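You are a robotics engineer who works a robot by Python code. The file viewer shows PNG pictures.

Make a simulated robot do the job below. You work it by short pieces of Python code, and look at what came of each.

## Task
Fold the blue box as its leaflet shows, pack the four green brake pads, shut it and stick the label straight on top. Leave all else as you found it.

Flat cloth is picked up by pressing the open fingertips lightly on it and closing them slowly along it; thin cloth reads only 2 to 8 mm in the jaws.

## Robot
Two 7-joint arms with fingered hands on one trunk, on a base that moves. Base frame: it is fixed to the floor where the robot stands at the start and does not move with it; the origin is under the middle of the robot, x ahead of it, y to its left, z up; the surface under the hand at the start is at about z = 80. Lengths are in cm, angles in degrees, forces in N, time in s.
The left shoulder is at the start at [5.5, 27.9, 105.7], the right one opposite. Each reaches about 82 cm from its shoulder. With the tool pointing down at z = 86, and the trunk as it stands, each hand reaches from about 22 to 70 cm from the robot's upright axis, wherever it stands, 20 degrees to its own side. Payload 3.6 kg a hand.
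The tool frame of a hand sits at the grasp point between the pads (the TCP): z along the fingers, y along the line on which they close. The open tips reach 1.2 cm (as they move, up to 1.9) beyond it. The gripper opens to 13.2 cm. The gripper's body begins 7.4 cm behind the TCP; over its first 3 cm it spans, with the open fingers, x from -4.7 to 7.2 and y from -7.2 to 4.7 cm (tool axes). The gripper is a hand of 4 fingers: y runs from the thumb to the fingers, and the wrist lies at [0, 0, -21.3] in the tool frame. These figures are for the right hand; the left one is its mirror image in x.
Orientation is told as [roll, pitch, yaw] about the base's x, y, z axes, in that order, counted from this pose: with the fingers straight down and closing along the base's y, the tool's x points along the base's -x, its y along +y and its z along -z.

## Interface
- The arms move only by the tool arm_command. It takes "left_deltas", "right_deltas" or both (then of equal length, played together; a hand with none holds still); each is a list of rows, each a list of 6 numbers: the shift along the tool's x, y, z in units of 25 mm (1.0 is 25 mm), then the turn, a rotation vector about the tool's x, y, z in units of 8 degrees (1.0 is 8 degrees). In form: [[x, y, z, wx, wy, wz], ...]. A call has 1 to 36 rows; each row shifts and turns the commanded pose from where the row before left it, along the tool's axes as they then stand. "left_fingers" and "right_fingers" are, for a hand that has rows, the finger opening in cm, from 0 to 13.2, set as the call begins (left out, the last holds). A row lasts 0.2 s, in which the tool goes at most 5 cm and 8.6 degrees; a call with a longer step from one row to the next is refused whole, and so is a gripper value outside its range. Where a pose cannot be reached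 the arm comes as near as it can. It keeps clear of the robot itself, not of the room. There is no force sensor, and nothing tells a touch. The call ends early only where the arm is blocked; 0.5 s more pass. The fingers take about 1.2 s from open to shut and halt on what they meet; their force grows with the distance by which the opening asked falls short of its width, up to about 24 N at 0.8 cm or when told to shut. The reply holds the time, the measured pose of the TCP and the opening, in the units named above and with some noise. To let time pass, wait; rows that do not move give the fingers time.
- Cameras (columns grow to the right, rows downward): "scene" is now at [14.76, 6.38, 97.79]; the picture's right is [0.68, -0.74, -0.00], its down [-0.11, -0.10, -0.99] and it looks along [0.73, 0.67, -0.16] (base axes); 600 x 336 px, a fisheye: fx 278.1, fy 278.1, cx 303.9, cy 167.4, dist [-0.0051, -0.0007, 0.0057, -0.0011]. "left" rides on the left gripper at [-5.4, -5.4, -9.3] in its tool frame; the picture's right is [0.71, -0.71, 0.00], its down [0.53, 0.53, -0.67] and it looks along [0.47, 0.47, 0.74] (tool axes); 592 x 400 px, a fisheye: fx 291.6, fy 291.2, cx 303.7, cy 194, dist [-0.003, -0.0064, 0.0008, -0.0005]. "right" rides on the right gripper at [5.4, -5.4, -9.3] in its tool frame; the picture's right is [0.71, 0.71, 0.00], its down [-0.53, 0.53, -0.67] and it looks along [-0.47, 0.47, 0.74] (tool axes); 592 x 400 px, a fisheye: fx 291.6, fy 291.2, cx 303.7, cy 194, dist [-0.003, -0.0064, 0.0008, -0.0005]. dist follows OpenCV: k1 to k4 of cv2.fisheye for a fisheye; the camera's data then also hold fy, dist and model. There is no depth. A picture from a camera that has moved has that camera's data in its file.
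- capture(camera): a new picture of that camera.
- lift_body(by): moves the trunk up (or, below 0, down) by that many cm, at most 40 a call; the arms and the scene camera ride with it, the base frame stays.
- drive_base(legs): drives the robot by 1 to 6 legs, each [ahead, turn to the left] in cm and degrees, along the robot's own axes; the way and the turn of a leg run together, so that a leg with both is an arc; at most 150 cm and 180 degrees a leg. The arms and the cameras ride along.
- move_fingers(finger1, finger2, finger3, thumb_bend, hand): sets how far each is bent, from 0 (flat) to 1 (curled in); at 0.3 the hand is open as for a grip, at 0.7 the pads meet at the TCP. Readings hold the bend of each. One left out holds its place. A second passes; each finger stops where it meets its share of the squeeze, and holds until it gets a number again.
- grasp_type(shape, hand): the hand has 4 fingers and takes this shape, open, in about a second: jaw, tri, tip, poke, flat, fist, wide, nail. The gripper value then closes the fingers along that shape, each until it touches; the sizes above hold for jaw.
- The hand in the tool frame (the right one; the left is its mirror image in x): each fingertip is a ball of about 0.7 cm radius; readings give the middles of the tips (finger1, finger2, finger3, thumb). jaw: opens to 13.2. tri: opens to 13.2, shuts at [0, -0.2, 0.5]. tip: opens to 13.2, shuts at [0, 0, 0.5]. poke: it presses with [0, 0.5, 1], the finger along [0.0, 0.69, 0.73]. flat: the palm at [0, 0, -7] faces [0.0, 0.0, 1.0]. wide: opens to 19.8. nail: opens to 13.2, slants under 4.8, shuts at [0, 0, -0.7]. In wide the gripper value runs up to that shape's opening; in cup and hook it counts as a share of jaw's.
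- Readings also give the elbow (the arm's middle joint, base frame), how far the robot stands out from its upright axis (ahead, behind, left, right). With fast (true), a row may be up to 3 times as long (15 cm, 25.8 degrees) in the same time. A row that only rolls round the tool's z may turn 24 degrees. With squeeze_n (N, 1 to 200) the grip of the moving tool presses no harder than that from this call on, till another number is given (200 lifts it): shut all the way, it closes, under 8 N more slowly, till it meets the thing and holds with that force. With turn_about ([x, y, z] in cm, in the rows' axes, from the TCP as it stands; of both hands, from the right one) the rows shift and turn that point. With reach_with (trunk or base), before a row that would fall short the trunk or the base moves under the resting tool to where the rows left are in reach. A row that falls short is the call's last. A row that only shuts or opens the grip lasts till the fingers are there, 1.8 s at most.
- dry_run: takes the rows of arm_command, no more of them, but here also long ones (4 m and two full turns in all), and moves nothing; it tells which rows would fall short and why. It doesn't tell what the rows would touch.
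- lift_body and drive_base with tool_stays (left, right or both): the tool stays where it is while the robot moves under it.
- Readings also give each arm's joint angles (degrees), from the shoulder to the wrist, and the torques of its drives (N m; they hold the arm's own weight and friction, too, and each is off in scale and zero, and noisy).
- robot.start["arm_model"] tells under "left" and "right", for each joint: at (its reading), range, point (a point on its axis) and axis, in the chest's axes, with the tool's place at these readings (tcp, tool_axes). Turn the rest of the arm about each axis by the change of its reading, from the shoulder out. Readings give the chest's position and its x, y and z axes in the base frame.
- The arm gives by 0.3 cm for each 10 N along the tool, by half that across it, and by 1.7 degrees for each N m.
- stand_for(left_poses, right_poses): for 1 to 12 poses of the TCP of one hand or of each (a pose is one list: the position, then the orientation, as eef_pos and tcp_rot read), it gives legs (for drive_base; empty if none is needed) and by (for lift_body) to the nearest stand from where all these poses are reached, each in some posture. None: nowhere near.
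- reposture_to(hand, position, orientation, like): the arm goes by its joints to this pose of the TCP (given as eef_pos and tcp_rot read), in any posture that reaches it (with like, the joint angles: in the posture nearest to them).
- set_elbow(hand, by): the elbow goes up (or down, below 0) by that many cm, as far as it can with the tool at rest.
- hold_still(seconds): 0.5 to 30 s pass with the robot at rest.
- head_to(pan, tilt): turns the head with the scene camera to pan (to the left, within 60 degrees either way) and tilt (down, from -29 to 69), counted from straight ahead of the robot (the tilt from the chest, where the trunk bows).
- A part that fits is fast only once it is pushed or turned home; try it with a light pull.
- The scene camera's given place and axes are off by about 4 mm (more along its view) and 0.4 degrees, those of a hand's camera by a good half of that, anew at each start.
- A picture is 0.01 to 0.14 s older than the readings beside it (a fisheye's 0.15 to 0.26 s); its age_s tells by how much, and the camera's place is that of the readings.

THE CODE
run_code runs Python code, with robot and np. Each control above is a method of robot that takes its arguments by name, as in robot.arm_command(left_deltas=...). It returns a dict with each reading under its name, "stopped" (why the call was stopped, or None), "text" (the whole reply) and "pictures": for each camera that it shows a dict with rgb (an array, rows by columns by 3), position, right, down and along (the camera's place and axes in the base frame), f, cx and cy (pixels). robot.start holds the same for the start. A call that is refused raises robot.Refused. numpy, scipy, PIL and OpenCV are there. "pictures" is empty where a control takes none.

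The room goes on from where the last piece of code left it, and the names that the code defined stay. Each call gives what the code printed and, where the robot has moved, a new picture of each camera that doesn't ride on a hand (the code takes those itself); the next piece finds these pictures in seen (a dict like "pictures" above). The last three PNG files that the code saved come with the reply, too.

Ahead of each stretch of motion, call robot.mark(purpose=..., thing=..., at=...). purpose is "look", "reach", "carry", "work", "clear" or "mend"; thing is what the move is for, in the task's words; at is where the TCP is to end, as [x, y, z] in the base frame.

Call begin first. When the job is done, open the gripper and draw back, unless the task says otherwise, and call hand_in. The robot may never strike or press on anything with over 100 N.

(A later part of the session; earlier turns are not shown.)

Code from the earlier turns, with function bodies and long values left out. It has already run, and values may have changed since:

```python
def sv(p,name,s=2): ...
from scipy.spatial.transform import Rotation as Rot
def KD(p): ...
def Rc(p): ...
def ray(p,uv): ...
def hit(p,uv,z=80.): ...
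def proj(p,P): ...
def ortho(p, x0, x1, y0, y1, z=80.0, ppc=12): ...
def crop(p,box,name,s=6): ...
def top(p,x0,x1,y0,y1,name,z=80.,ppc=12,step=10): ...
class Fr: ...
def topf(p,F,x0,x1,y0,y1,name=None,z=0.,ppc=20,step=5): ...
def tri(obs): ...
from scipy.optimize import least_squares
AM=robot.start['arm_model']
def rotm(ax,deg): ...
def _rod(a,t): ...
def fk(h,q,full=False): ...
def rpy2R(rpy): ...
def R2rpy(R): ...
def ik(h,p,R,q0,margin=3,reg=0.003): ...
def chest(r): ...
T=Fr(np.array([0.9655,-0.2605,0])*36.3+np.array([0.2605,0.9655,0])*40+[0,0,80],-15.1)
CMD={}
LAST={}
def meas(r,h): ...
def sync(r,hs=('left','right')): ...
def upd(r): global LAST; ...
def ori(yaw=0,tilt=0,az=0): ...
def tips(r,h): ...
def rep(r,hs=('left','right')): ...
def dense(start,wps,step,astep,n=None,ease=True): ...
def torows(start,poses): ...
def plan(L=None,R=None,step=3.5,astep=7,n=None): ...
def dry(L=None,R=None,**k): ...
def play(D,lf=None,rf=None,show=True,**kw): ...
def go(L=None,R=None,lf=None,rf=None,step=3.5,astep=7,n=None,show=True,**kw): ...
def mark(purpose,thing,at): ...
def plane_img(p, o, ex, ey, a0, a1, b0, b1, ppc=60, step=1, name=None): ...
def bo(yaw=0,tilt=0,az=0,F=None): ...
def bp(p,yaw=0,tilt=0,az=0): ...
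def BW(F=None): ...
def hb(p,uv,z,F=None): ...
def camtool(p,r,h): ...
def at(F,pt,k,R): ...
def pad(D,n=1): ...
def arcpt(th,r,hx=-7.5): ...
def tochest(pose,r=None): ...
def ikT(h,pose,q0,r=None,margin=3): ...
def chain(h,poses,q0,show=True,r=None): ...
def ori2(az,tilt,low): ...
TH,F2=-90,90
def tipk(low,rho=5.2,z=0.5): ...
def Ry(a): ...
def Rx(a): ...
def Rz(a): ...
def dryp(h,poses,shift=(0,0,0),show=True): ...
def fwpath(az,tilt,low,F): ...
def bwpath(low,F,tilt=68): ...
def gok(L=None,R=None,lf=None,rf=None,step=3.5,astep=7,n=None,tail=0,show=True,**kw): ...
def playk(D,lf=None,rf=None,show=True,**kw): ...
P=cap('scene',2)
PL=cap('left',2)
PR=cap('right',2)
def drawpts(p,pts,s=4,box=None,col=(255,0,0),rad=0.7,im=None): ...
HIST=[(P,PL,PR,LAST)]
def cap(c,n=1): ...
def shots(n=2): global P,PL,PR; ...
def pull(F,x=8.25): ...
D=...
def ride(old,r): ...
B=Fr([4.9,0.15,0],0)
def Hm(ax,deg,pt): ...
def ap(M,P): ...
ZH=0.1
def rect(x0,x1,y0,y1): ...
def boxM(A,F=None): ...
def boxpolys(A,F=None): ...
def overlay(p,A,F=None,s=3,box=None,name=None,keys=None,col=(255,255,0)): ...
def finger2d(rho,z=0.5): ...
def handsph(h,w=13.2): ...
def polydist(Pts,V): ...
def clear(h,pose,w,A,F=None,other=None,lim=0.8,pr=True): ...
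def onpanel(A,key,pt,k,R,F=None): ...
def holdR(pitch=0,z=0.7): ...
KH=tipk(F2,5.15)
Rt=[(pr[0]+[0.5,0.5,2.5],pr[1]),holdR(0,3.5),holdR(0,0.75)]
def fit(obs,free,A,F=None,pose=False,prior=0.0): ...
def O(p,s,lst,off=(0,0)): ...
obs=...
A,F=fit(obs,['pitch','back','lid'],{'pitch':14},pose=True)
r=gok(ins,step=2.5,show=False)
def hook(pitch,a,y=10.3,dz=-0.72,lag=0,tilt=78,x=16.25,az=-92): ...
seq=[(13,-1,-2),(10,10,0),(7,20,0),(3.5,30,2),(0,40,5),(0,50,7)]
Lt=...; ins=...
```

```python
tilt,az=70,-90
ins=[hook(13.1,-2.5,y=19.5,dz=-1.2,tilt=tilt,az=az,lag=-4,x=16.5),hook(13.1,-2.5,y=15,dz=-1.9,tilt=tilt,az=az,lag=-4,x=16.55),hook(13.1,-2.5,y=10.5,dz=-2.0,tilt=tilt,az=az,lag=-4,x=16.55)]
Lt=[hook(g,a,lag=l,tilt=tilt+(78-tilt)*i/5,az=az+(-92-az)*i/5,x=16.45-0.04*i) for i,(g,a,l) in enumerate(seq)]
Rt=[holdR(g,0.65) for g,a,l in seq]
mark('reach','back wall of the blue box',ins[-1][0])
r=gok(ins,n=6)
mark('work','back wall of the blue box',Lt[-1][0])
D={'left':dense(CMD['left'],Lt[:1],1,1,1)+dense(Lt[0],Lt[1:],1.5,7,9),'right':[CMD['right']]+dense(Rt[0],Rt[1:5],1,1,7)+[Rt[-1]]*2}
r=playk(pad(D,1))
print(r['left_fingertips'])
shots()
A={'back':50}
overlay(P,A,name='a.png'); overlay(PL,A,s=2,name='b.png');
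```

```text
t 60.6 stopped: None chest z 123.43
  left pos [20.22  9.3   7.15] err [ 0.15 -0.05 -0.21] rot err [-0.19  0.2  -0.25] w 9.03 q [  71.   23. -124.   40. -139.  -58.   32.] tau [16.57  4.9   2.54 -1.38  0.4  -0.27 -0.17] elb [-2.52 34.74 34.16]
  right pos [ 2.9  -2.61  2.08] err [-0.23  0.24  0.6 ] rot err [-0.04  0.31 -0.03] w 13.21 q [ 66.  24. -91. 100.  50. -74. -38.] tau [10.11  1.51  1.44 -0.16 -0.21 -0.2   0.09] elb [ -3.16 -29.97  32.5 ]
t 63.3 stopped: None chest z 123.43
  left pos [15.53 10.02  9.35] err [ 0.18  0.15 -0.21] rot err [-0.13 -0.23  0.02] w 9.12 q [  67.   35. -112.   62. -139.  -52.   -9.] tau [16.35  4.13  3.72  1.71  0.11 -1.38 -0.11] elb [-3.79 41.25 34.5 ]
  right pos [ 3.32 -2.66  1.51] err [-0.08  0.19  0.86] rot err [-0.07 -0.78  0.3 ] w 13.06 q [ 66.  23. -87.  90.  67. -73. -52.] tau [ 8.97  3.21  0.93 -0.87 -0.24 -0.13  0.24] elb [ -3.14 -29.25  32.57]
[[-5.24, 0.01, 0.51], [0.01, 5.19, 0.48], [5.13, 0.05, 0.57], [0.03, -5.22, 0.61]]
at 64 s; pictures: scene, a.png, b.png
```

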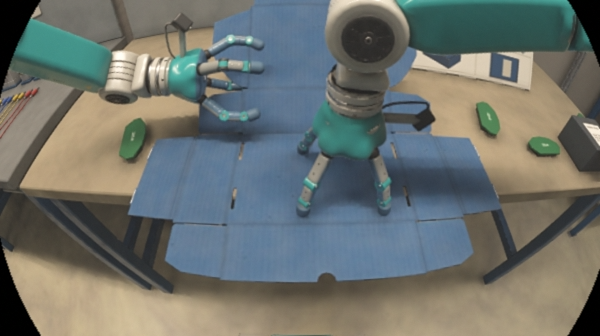

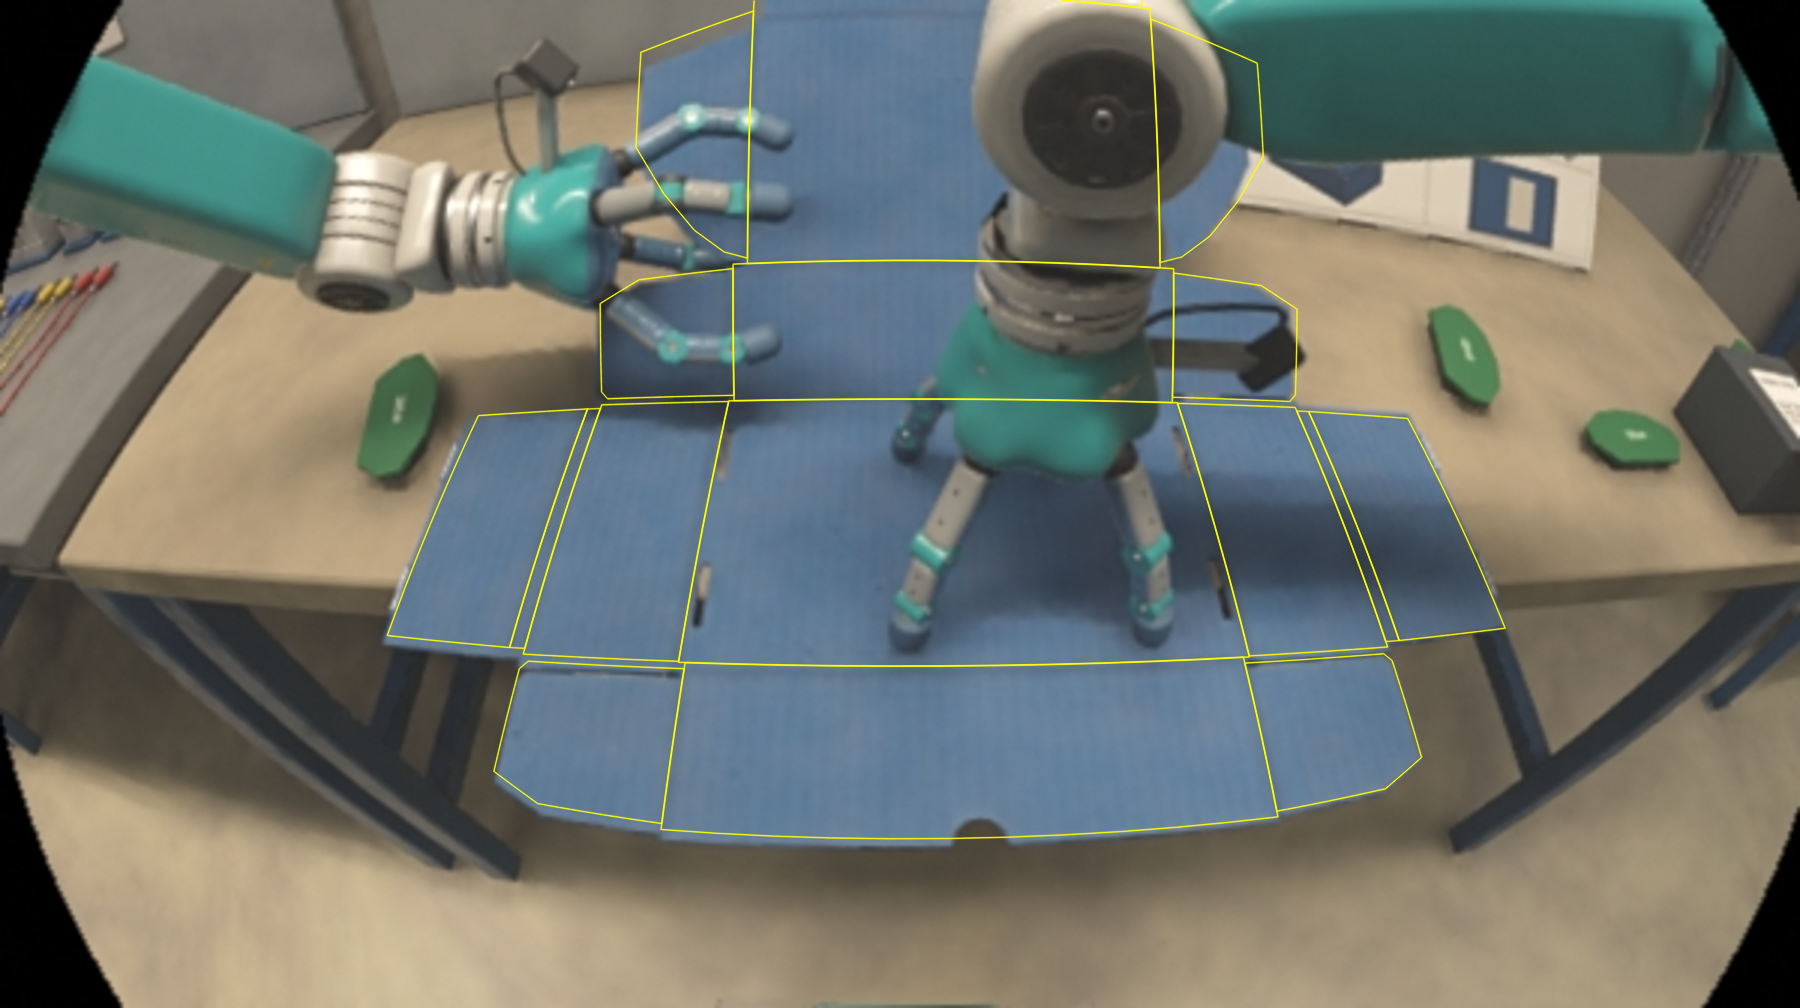

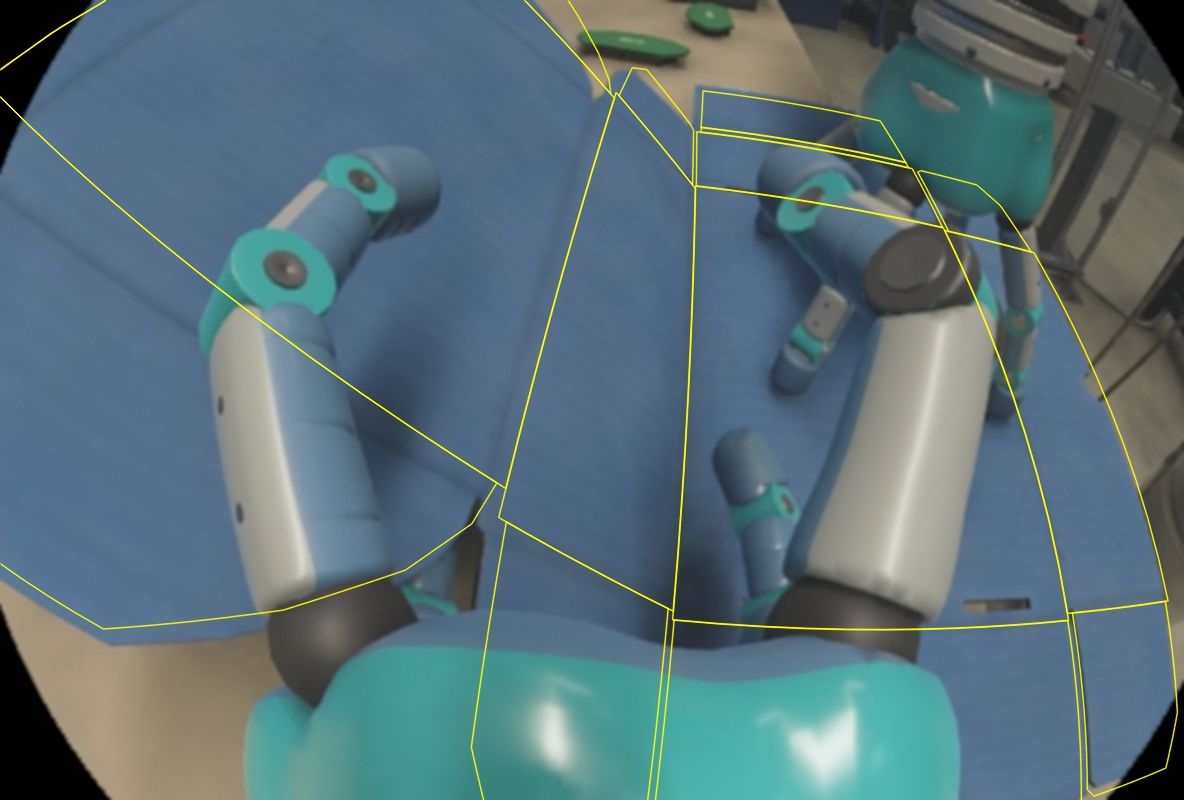

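```python
B=Fr([4.7,0.15,0],0.7)
seq=[(50,7),(65,10),(90,15),(103,19)]
Lt=[hook(0,a,lag=l) for a,l in seq]
Rh=(CMD['right'][0]+[0,0,-0.3],Ry(1.2)@CMD['right'][1])
mark('work','back wall of the blue box',Lt[-1][0])
D={'left':[CMD['left']]+dense(CMD['left'],[hook(0,a,lag=np.interp(a,*zip(*seq))) for a in (57,65,73,81,90,97,103)],1.5,7,10),'right':[Rh]*11}
r=playk(pad(D,1))
shots()
A={'back':103}
overlay(P,A,name='a.png'); overlay(PL,A,s=2,name='b.png'); overlay(PR,A,s=2,name='c.png');
```

```text
t 66.5 stopped: None chest z 123.44
  left pos [6.79 9.97 8.79] err [0.26 0.08 0.05] rot err [-0.4  -0.01 -0.27] w 9.04 q [  50.   45.  -95.   85. -143.  -40.  -66.] tau [11.34  5.07  3.05  2.97 -0.1  -0.8  -0.08] elb [-10.14  47.97  29.63]
  right pos [ 3.31 -2.64  1.28] err [-0.09  0.21  0.93] rot err [-0.14 -1.2   0.  ] w 13.15 q [ 66.  23. -87.  89.  68. -73. -53.] tau [ 6.76  2.45 -0.72 -0.66 -0.19  0.13  0.2 ] elb [ -3.   -29.22  32.62]
at 66 s; pictures: scene, a.png, b.png, c.png
```

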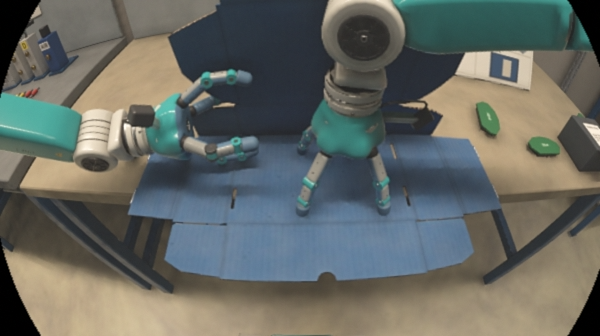

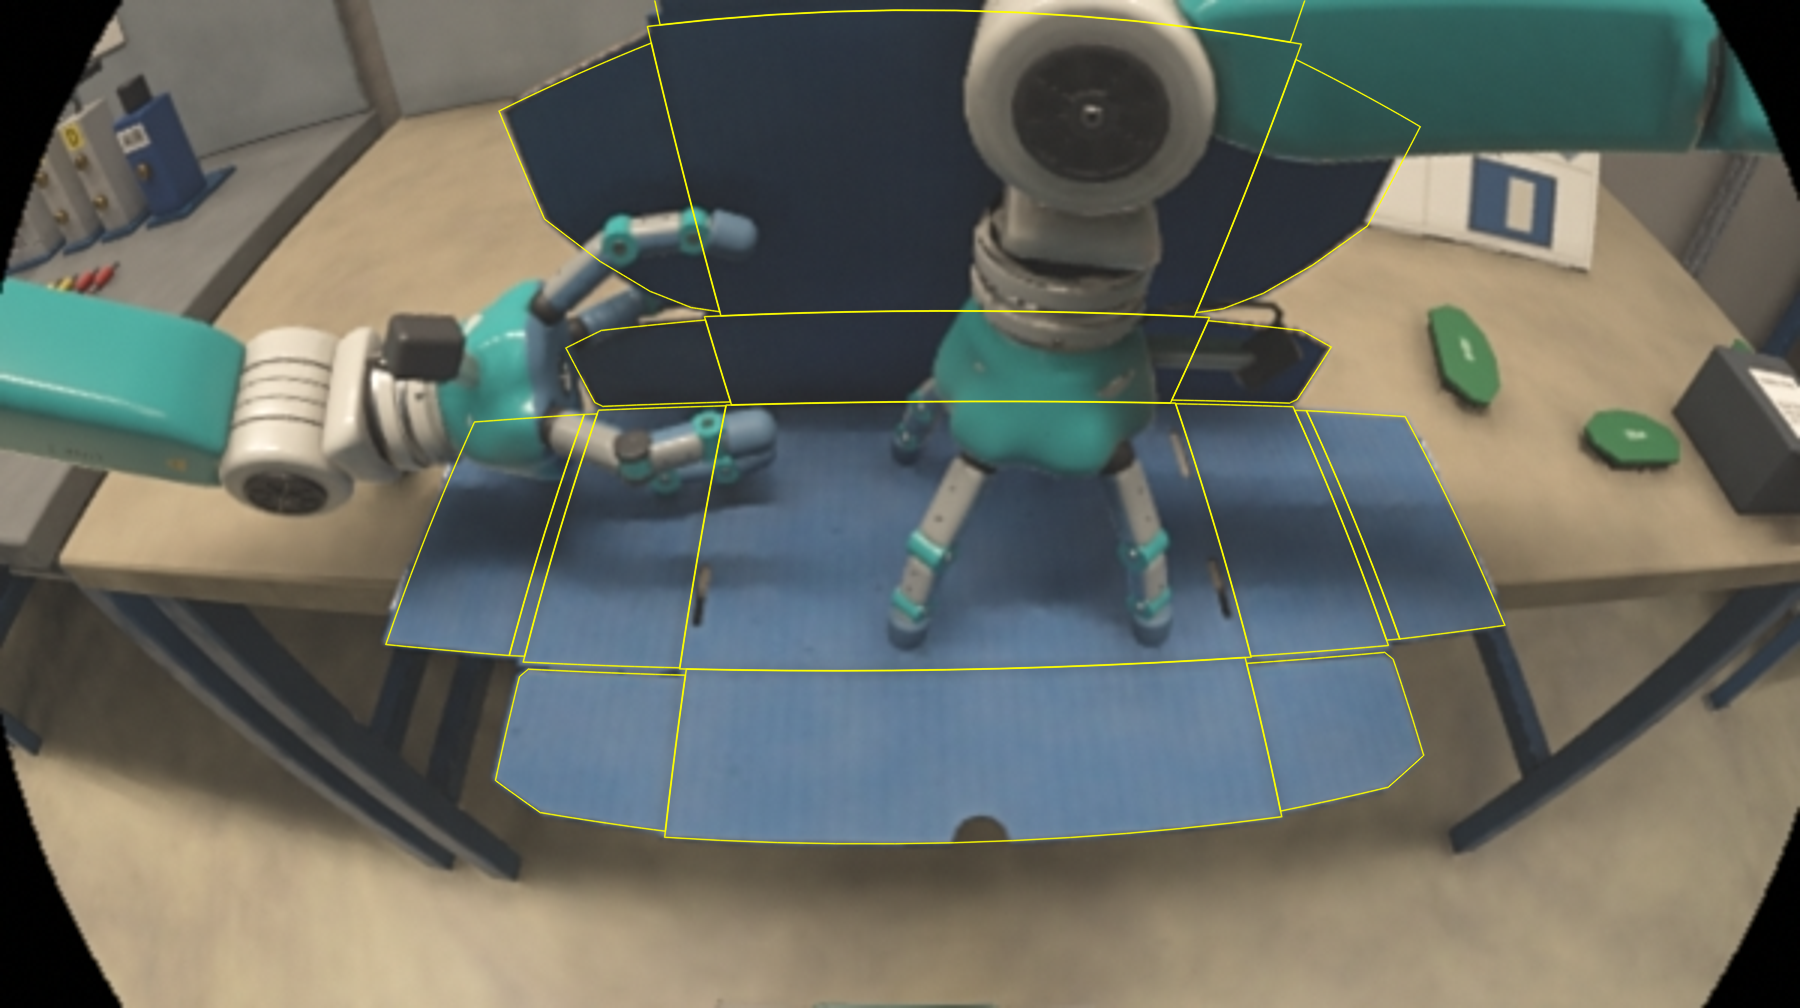

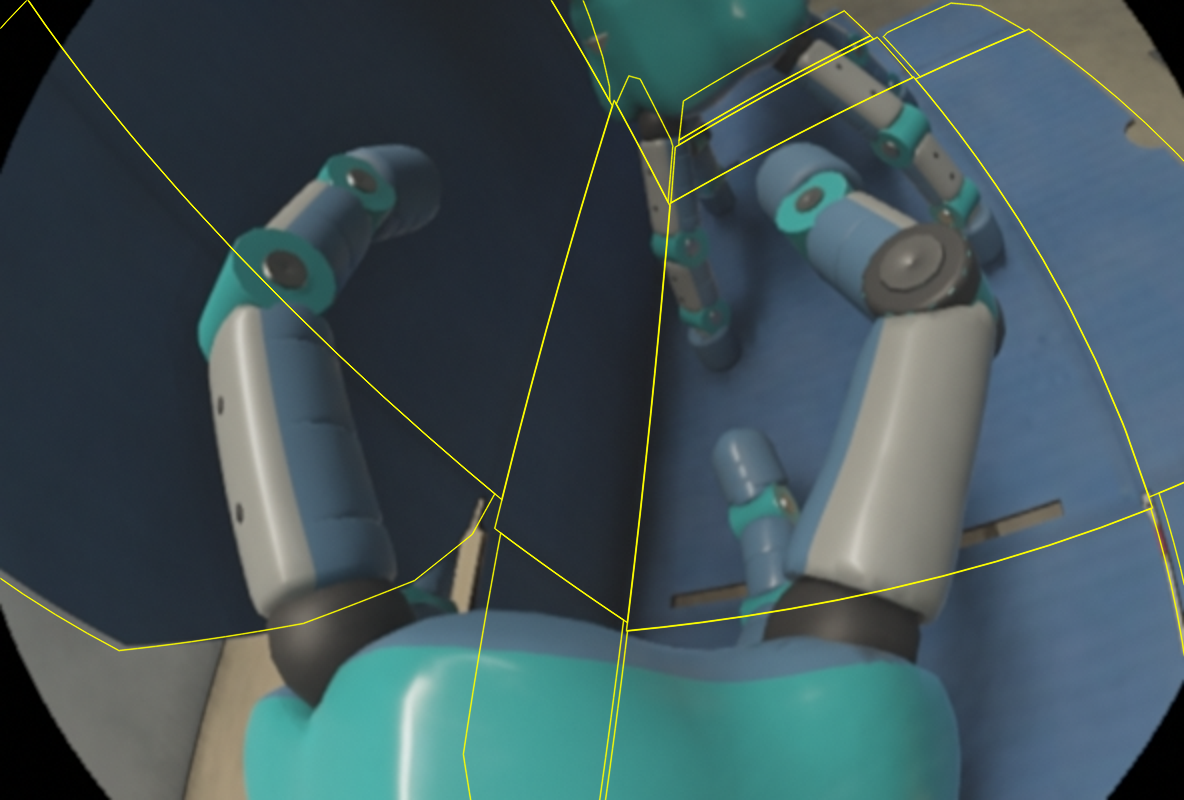

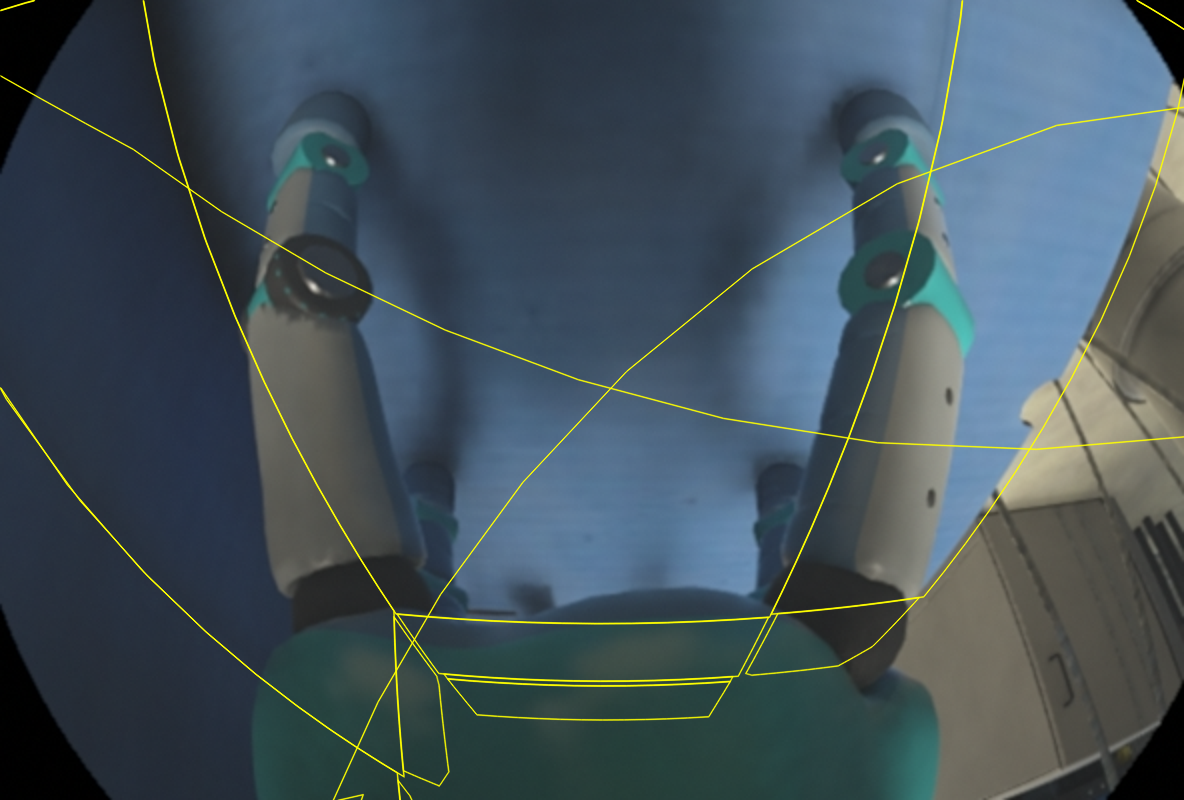

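```python
Lt=[hook(0,107.5,lag=21),hook(0,107.5,lag=21),hook(0,100,lag=18),hook(0,92,lag=14),hook(0,84,lag=10),hook(0,79,lag=7)]
mark('work','back wall of the blue box',Lt[-1][0])
r=playk(pad({'left':Lt},1))
shots()
A={'back':88}
overlay(P,A,name='a.png'); overlay(PL,A,s=2,name='b.png');
```

```text
t 68.4 stopped: None chest z 123.44
  left pos [10.26  9.95  9.26] err [ 0.12  0.02 -0.25] rot err [-0.24 -0.08 -0.35] w 9.04 q [  57.   43. -100.   79. -141.  -43.  -49.] tau [12.56  5.4   3.38  1.84  0.06 -0.54 -0.12] elb [-7.54 46.14 31.77]
  right pos [ 3.32 -2.64  1.28] err [-0.08  0.21  0.93] rot err [-0.07 -1.13  0.  ] w 13.17 q [ 66.  23. -87.  89.  68. -73. -53.] tau [ 7.25  2.05 -0.58 -0.86 -0.1   0.02  0.16] elb [ -3.   -29.22  32.62]
at 68 s; pictures: scene, a.png, b.png
```

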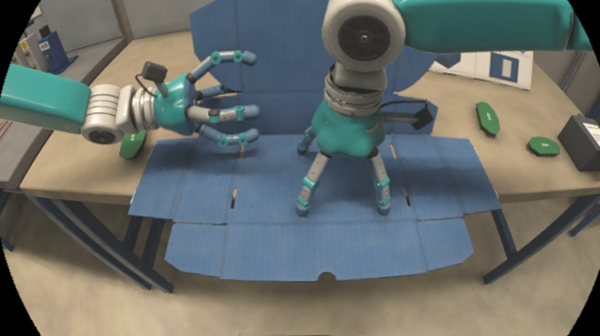

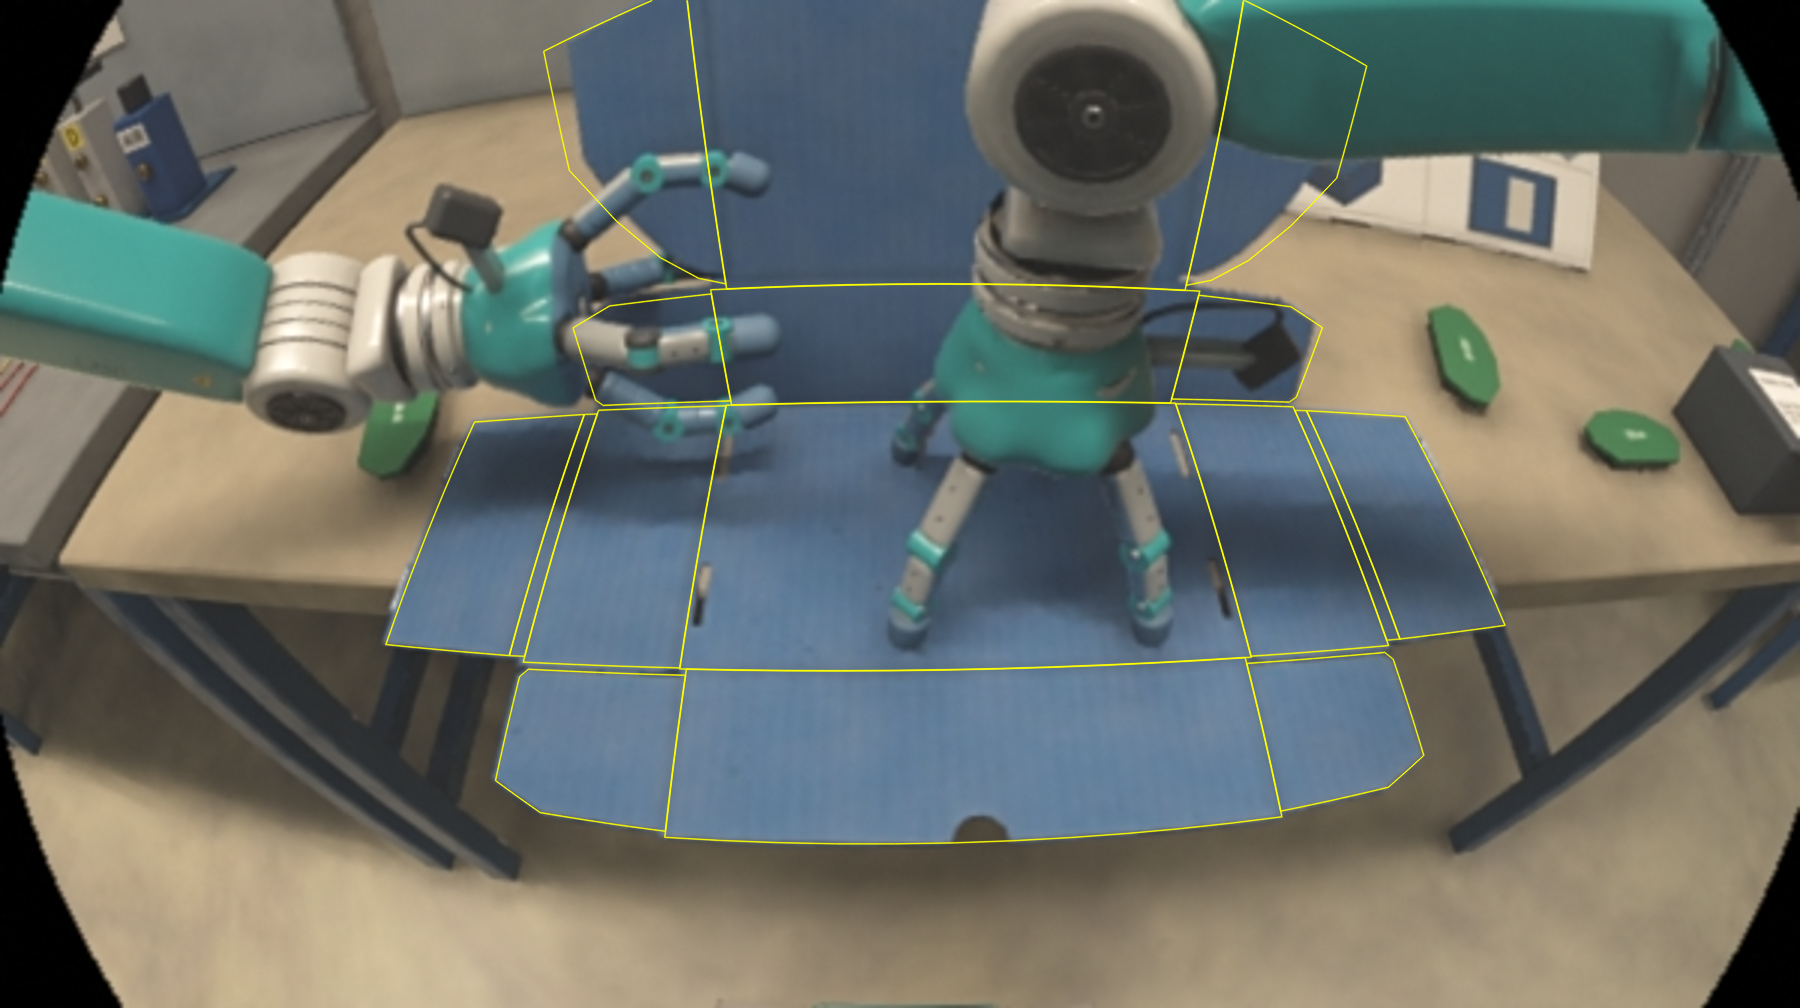

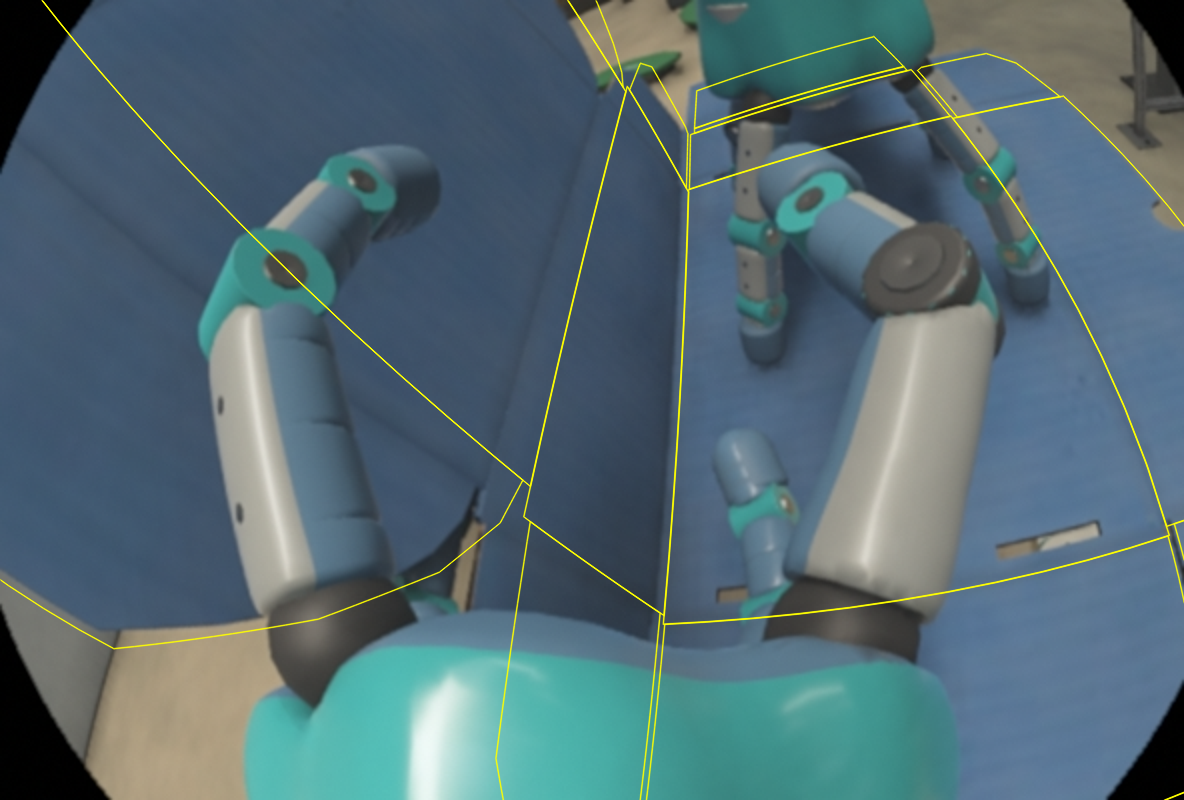

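```python
Lt=[hook(0,72,lag=5),hook(0,65,lag=3),hook(0,58,lag=0)]
r=playk(pad({'left':Lt},1))
shots()
A={'back':65}
overlay(P,A,name='a.png'); overlay(PL,A,s=2,name='b.png');
```

```text
t 69.4 stopped: None chest z 123.44
  left pos [13.29 10.06  9.05] err [-0.03  0.08 -0.23] rot err [-0.21 -0.04 -0.37] w 9.05 q [  62.   39. -106.   70. -140.  -48.  -29.] tau [14.38  5.38  3.39  1.23  0.23 -0.52 -0.1 ] elb [-5.28 43.33 33.06]
  right pos [ 3.33 -2.65  1.28] err [-0.07  0.2   0.93] rot err [ 0.   -1.06  0.2 ] w 13.19 q [ 66.  23. -87.  89.  68. -73. -53.] tau [ 6.81  2.93  0.02 -0.76 -0.07 -0.02  0.14] elb [ -3.   -29.22  32.62]
at 69 s; pictures: scene, a.png, b.png
```

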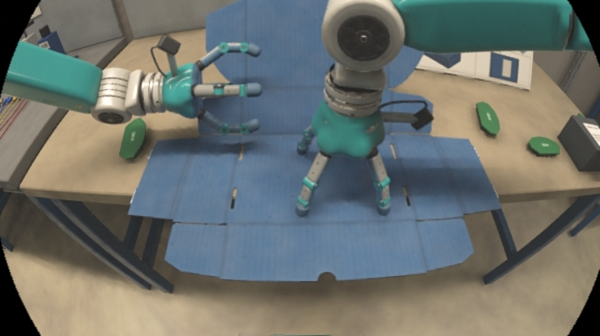

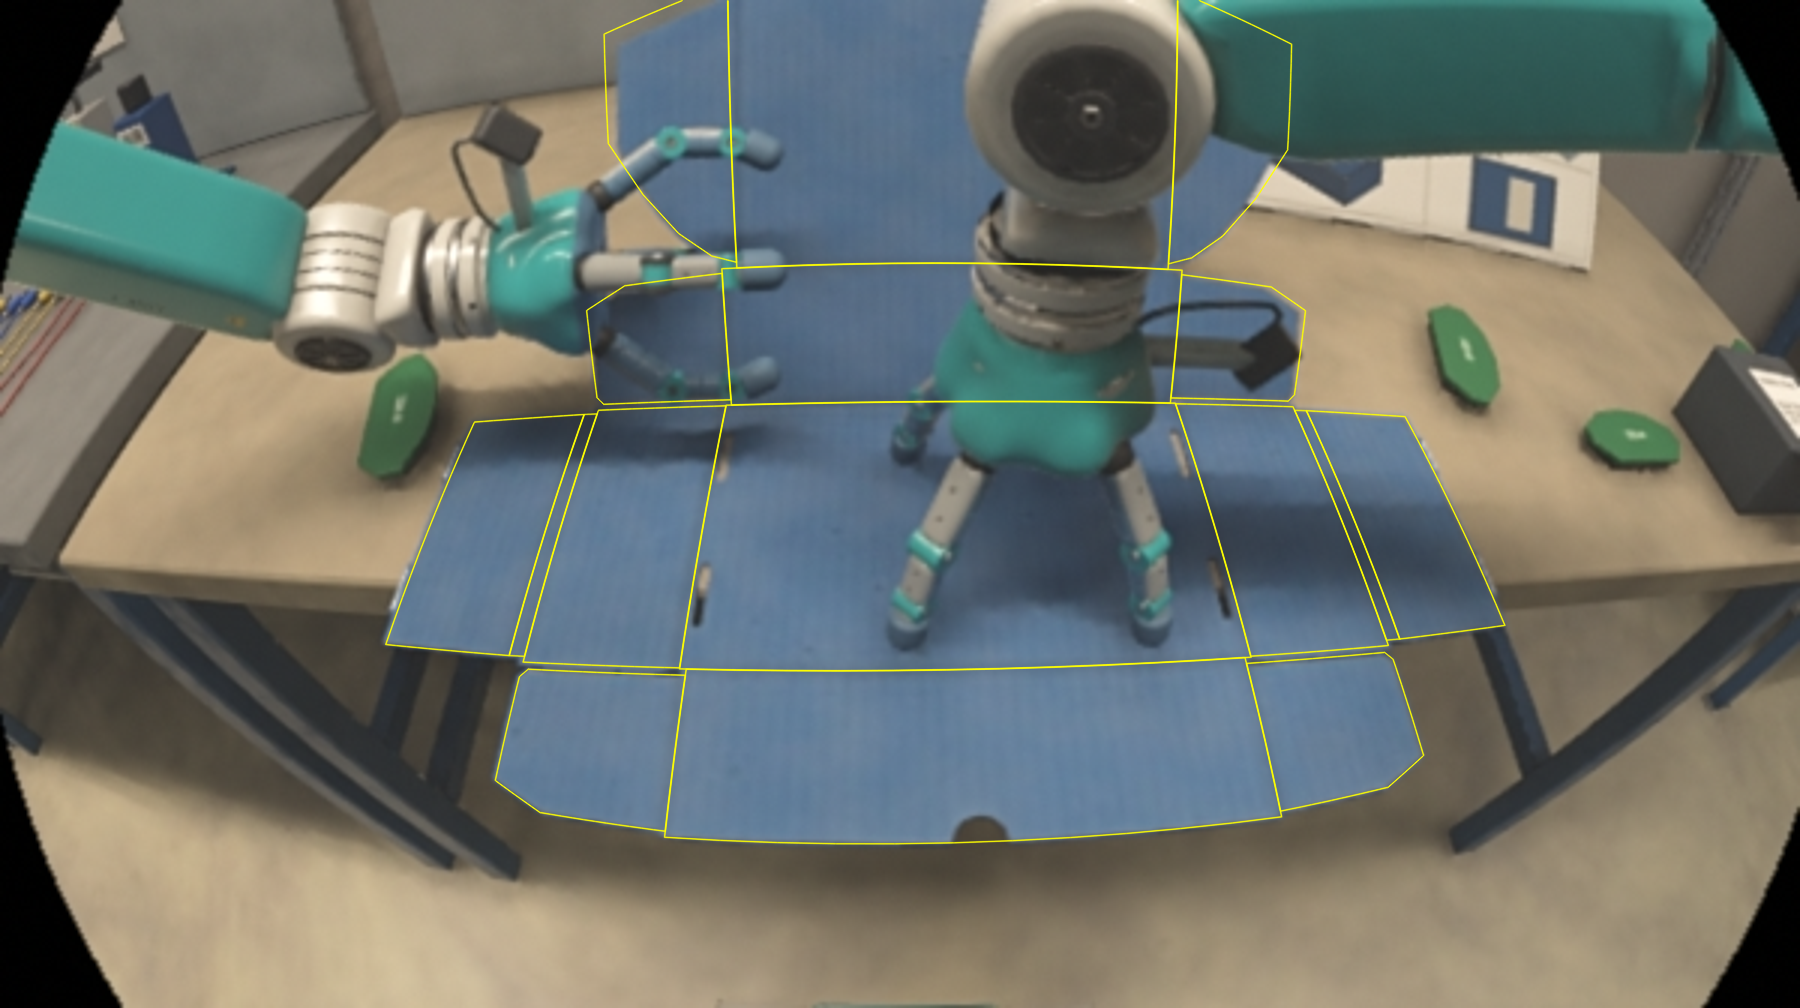

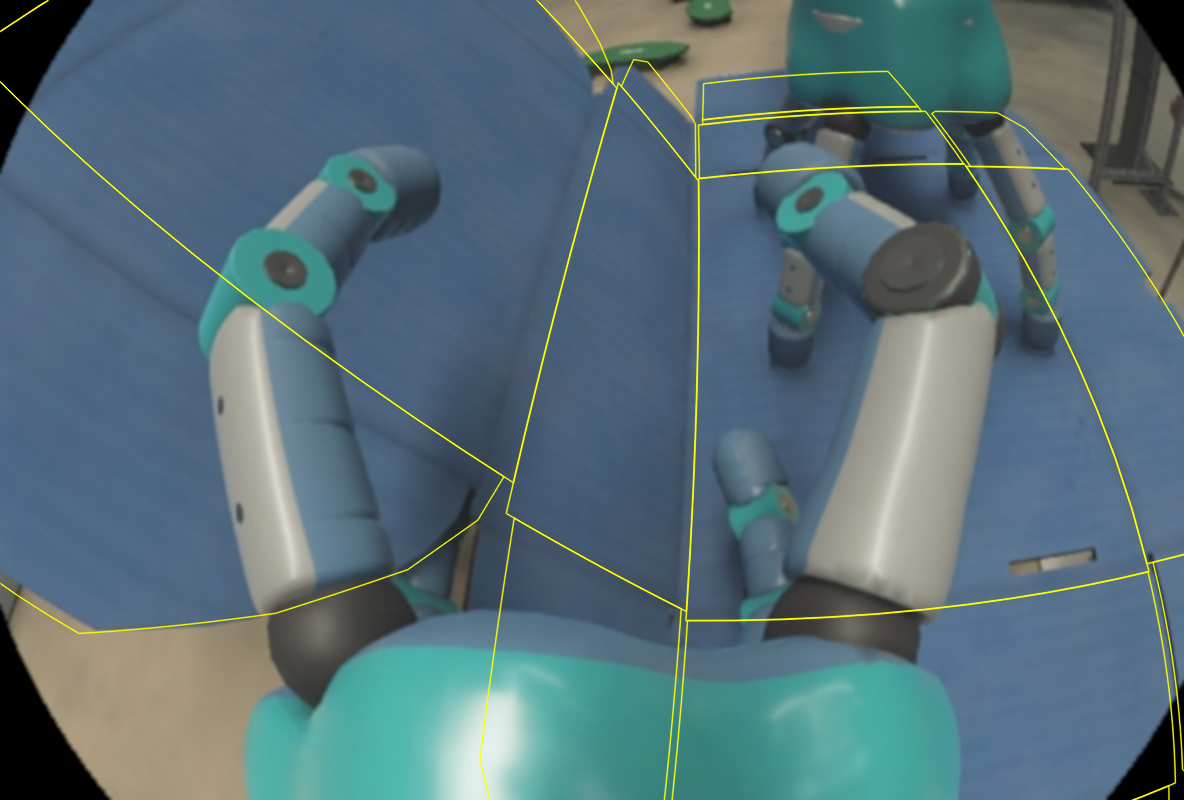

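```python
def wr(r,h):
    c,Rch=chest(r); p,R,pts,axs=fk(h,r[h+'_joint angles'],True)
    Rt=T.R.T@Rch; return T.l(c+Rch@p),Rt@R,T.l(c+pts@Rch.T),axs@Rt.T
for i,(p_,pl_,pr_,r_) in enumerate(HIST):
    p,R,pts,axs=wr(r_,'left')
    gcol=[axs[j]@np.cross(R[:,2]*0.01,[0,0,1.]) for j in (4,5)]
    print(i,r_['time'],'grav lever',np.array(gcol)*100,'tau',r_['left_joint torques'][4:])
for i,a in ((5,50),(6,103),(7,79),(8,58)):
    r_=HIST[i][3]; p,R,pts,axs=wr(r_,'left'); n=Ry(-a)@[0,0,1.]; pc=p+R@np.array([0,4.5,0.])
    print(a,[round(axs[j]@np.cross((pc-pts[j])*0.01,n),3) for j in (4,5,6)])
```

```text
0 47.6 grav lever [-0.03 -0.67] tau [-0.06, -0.46, -0.09]
1 48.8 grav lever [-0.   -0.66] tau [0.02, -0.18, -0.17]
2 52.0 grav lever [-0.42 -0.46] tau [0.43, 0.19, -0.08]
3 53.7 grav lever [-0.42 -0.46] tau [0.39, 0.08, -0.06]
4 59.1 grav lever [ 0.78 -0.59] tau [0.45, -0.3, -0.14]
5 63.3 grav lever [ 0.44 -0.81] tau [0.11, -1.38, -0.11]
6 66.5 grav lever [ 0.21 -0.95] tau [-0.1, -0.8, -0.08]
7 68.4 grav lever [ 0.27 -0.91] tau [0.06, -0.54, -0.12]
8 69.4 grav lever [ 0.36 -0.86] tau [0.23, -0.52, -0.1]
50 [np.float64(-0.042), np.float64(-0.191), np.float64(0.005)]
103 [np.float64(-0.119), np.float64(-0.014), np.float64(0.014)]
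79 [np.float64(-0.108), np.float64(-0.11), np.float64(0.005)]
58 [np.float64(-0.072), np.float64(-0.174), np.float64(-0.0)]
at 69 s; pictures: none, as the robot has not moved
```

```python
KT=tipk(TH,7.3)
def peg(a,y=15.2,tilt=20,off=0.85,x=24.5,az=-90):
    return at(B,np.array([8.1,0,ZH])+Ry(-a)@[x-8.1,y,-off],KT,ori2(az,tilt,F2))
def holdF(z): return at(B,[1.5,-22.5,z],[-3.65,3.65,0.5],ori(45,4,90))
print(ori(45)@np.array([0,7.3,0.5]),ori(45)@np.array([-7.3,0,0.5]))
A={'back':50}
out=[hook(0,50,y=11,lag=0,dz=-1.0),hook(0,48,y=21.5,lag=10,dz=-1.0,tilt=72)]
Lt=out+[peg(50,y=21,tilt=35,off=3.0)]
for ps in dense(CMD['left'],Lt,1,1,8): clear('left',ps,9,A)
clear('left',Lt[-1],13.2,A)
for a in (50,): clear('left',peg(a,tilt=35,off=3.0),13.2,A)
for a,t,o in ((60,33,1.6),(75,28,1.1),(90,24,.85),(120,20,.85),(150,18,.85),(167,18,.85)):
    clear('left',peg(a,tilt=t,off=o),13.2,{'back':a}); clear('right',holdF(0.85),13.2,{'back':a},lim=1.5)
dryp('left',dense(CMD['left'],Lt,1,1,12)+[peg(50,tilt=35,off=3)]+[peg(a,tilt=t,off=o) for a,t,o in ((60,33,1.6),(75,28,1.1),(90,24,.85),(120,20,.85),(150,18,.85),(167,18,.85))])
```

```text
[-5.16  5.16 -0.5 ] [ 5.16  5.16 -0.5 ]
   dustL/f2dist:0.4 beL/f2prox:0.5 back/f2dist:0.6 lid/f2dist:0.6 beL/f2dist:0.7 beL/f2mid:0.7
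   
   
   
   
   
   
   
   
   
   dustL/thmid:-0.3 dustL/thprox:0.0 dustL/thdist:0.1
   TABLE/f1dist:-0.6 TABLE/thdist:-0.6 inR/f2dist:-0.0 inR/f3dist:-0.0 TABLE/f2dist:0.1 TABLE/f3dist:0.2 TABLE/f1mid:0.9 TABLE/thmid:0.9 topR/f2dist:1.2
   dustL/thmid:-0.4 dustL/thprox:-0.2 dustL/thdist:-0.0
   TABLE/f1dist:-0.6 TABLE/thdist:-0.6 inR/f2dist:-0.0 inR/f3dist:-0.0 TABLE/f2dist:0.1 TABLE/f3dist:0.2 TABLE/f1mid:0.9 TABLE/thmid:0.9 topR/f2dist:1.2
   dustL/thmid:-0.0 dustL/thprox:0.0 dustL/thdist:0.1
   TABLE/f1dist:-0.6 TABLE/thdist:-0.6 inR/f2dist:-0.0 inR/f3dist:-0.0 TABLE/f2dist:0.1 TABLE/f3dist:0.2 TABLE/f1mid:0.9 TABLE/thmid:0.9 topR/f2dist:1.2
   dustL/thdist:0.1 dustL/thmid:0.7
   TABLE/f1dist:-0.6 TABLE/thdist:-0.6 inR/f2dist:-0.0 inR/f3dist:-0.0 TABLE/f2dist:0.1 TABLE/f3dist:0.2 TABLE/f1mid:0.9 TABLE/thmid:0.9 topR/f2dist:1.2
   dustL/thdist:0.1
   TABLE/f1dist:-0.6 TABLE/thdist:-0.6 inR/f2dist:-0.0 inR/f3dist:-0.0 TABLE/f2dist:0.1 TABLE/f3dist:0.2 TABLE/f1mid:0.9 TABLE/thmid:0.9 topR/f2dist:1.2
   dustL/thdist:0.1 inL/f2dist:0.5
   TABLE/f1dist:-0.6 TABLE/thdist:-0.6 inR/f2dist:-0.0 inR/f3dist:-0.0 TABLE/f2dist:0.1 TABLE/f3dist:0.2 TABLE/f1mid:0.9 TABLE/thmid:0.9 topR/f2dist:1.2
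left hand would fall short: row 12, 13, 15, 16, 17, 18 (row 12: joint 3 at its end (1 is at the shoulder); short by 0.7 cm and 2.0 degrees; another posture of the arm reaches the last pose; with reach_with the robot looks for a place from which the rows are in reach)
at 69 s; pictures: scene
```

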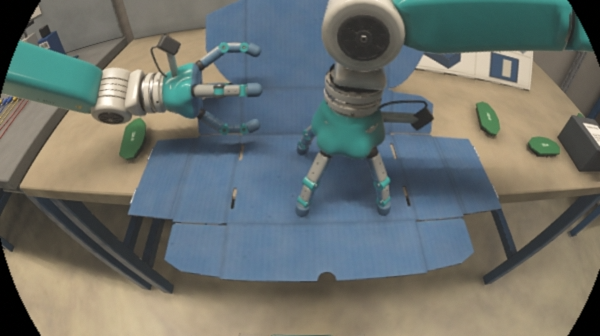

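```python
def holdF(z): return at(B,[1.5,-22.5,z],[-3.65,3.65,0.5],ori(45,4,-90))
clear('right',holdF(0.85),13.2,{'back':150},lim=1.5)
def peg(a,y=15.2,tilt=20,off=0.85,x=24.5,az=-90,low=TH):
    return at(B,np.array([8.1,0,ZH])+Ry(-a)@[x-8.1,y,-off],tipk(low+180,7.3),ori2(az,tilt,low))
arc=((60,33,1.9),(75,28,1.2),(90,24,.85),(120,20,.85),(150,18,.85),(167,17,.85))
for low,roll in ((0,20),(TH,50)):
    mid=at(B,[12,22,13],[0,0,0],Ry(-58-roll)@ori2(-80,62,F2))
    Lt=out+[mid,peg(50,y=21,tilt=35,off=3.2,low=low)]
    ps=dense(CMD['left'],Lt,1,1,16)
    print(low,[min([c[0] for c in clear('left',p_,13.2,A,pr=False,lim=3)]+[9]) for p_ in ps])
    dryp('left',ps+[peg(50,tilt=35,off=3.2,low=low)]+[peg(a,tilt=t,off=o,low=low) for a,t,o in arc])
```

```text
inR/f2dist:-0.0 inR/f3dist:-0.0 TABLE/f2dist:0.1 TABLE/f3dist:0.1 TABLE/f1dist:0.9 TABLE/thdist:0.9 topR/f2dist:1.2 topR/f3dist:1.2 inR/f2mid:1.5
0 [np.float64(0.4), np.float64(1.8), np.float64(2.4), 9, np.float64(2.6), np.float64(2.0), np.float64(1.4), np.float64(0.9), np.float64(1.9), 9, np.float64(2.8), np.float64(2.3), np.float64(2.0), np.float64(1.7), np.float64(1.6), np.float64(1.5)]
left hand would fall short: row 16, 17, 19, 20, 21, 22 (row 16: joint 5 at its end (1 is at the shoulder); short by 1.0 cm and 5.0 degrees; another posture of the arm reaches the last pose; with reach_with the robot looks for a place from which the rows are in reach)
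-90 [np.float64(1.1), np.float64(2.4), np.float64(2.5), np.float64(1.3), np.float64(0.2), np.float64(0.1), np.float64(1.8), np.float64(2.7), 9, 9, 9, 9, np.float64(2.3), np.float64(1.7), np.float64(1.5), np.float64(1.5)]
left hand would fall short: row 11, 12, 13, 14, 15, 16, 17, 19, 20, 21, 22 (row 11: the arm is stretched; short by 1.4 cm and 12.0 degrees; another posture of the arm reaches the last pose; with reach_with the robot looks for a place from which the rows are in reach)
at 69 s; pictures: scene
```

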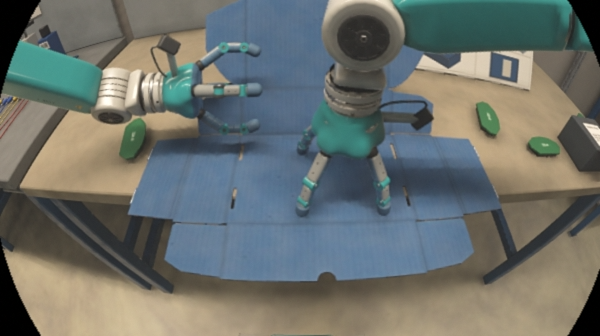

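```python
def ik2(h,pose,q0,r=None,qpref=None,w=None):
    p,R=tochest(pose,r); m=AM[h]; rg=np.array(m['range']); mid=rg.mean(1); half=(rg[:,1]-rg[:,0])/2
    def res(q):
        pp,RR=fk(h,q); e=np.r_[pp-p,Rot.from_matrix(R@RR.T).as_rotvec()*20]*10
        ex=((q-mid)/half)**3*0.5
        return np.r_[e,ex,(q-np.array(q0))*0.002]
    s=least_squares(res,np.clip(q0,rg[:,0]+1,rg[:,1]-1),bounds=(rg[:,0],rg[:,1]))
    c,Rch=chest(r or LAST); el=T.l(c+Rch@fk(h,s.x,True)[2][3])
    return s.x,np.linalg.norm(s.fun[:6])/10,el
def chain2(h,poses,q0):
    q=np.array(q0,float); o=[]
    for ps in poses:
        q,e,el=ik2(h,ps,q); o.append(q); print('   ',q.round(0),'err %.2f'%e,'elb',el.round(0))
    return o
def fkT(h,q,r=None):
    c,Rch=chest(r or LAST); p,R=fk(h,q); return T.l(c+Rch@p),T.R.T@Rch@R
qo=chain2('left',out,LAST['left_joint angles'])
for low in (0,TH):
    print(low)
    qs=chain2('left',[peg(50,y=21,tilt=35,off=3.2,low=low),peg(50,tilt=35,off=3.2,low=low)]+[peg(a,tilt=t,off=o,low=low) for a,t,o in arc[2::1]]+fwpath(-55,55,low,B)[::2],[60,30,-60,55,70,-45,50 if low==0 else -40])
    path=[fkT('left',qo[-1]+(qs[0]-qo[-1])*t) for t in np.linspace(0,1,9)]
    print(np.array([p_[0] for p_ in path]).round(0).tolist()); print([float(min([c[0] for c in clear('left',p_,9,A,pr=False,lim=5)]+[9])) for p_ in path])
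```

```text
[  68.   36. -116.   64. -133.  -53.  -21.] err 0.00 elb [-4. 41. 35.]
    [  70.   46. -121.   65. -138.  -57.   -5.] err 0.00 elb [-5. 46. 38.]
0
    [ 68.  25. -76.  11. 130. -74. -14.] err 0.57 elb [-2. 35. 34.]
    [ 69.  20. -71.  11. 123. -72.  -9.] err 0.20 elb [-2. 32. 34.]
    [ 61.  54. -67.  91.  96. -64.  43.] err 0.00 elb [-8. 50. 38.]
    [ 58.  62. -70. 112.  86. -62.  59.] err 0.00 elb [-11.  53.  39.]
    [ 48.  61. -72. 121.  71. -60.  69.] err 0.00 elb [-13.  54.  35.]
    [ 42.  58. -72. 119.  63. -60.  69.] err 0.00 elb [-15.  54.  32.]
    [ -9.  28. -47. 123.  16. -41.  85.] err 0.00 elb [-37.  44.  15.]
    [ -6.  26. -43. 132.  19. -54.  85.] err 0.00 elb [-35.  43.  15.]
    [  4.  25. -39. 127.  26. -57.  86.] err 0.00 elb [-29.  42.  15.]
[[16.0, 21.0, 10.0], [28.0, 23.0, 19.0], [37.0, 31.0, 26.0], [40.0, 43.0, 28.0], [37.0, 53.0, 23.0], [31.0, 56.0, 15.0], [26.0, 51.0, 7.0], [24.0, 39.0, 3.0], [25.0, 28.0, 7.0]]
[2.2, 0.7, 9.0, 9.0, 9.0, 9.0, 2.9, 1.8, 2.9]
-90
    [  68.   25.  -76.   11.  130.  -74. -104.] err 0.57 elb [-2. 35. 34.]
    [ 69.  20. -71.  11. 123. -72. -99.] err 0.20 elb [-2. 32. 34.]
    [ 61.  54. -67.  91.  96. -64. -47.] err 0.00 elb [-8. 50. 38.]
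    [ 58.  62. -70. 112.  86. -62. -31.] err 0.00 elb [-11.  53.  39.]
    [ 49.  61. -72. 121.  71. -60. -21.] err 0.00 elb [-13.  54.  35.]
    [ 42.  58. -73. 119.  63. -60. -20.] err 0.00 elb [-14.  54.  32.]
    [ -4.  32. -52. 123.  11. -40.   5.] err 0.00 elb [-34.  46.  16.]
    [ -0.  32. -49. 132.  15. -51.   6.] err 0.00 elb [-32.  46.  16.]
    [ 10.  32. -46. 127.  24. -53.   8.] err 0.00 elb [-26.  46.  17.]
[[16.0, 21.0, 10.0], [28.0, 23.0, 19.0], [37.0, 31.0, 26.0], [40.0, 43.0, 28.0], [37.0, 53.0, 24.0], [31.0, 56.0, 15.0], [26.0, 51.0, 7.0], [24.0, 39.0, 3.0], [25.0, 28.0, 7.0]]
[2.2, 0.7, 9.0, 9.0, 9.0, 9.0, 2.7, 1.8, 2.9]
at 69 s; pictures: none, as the robot has not moved
```

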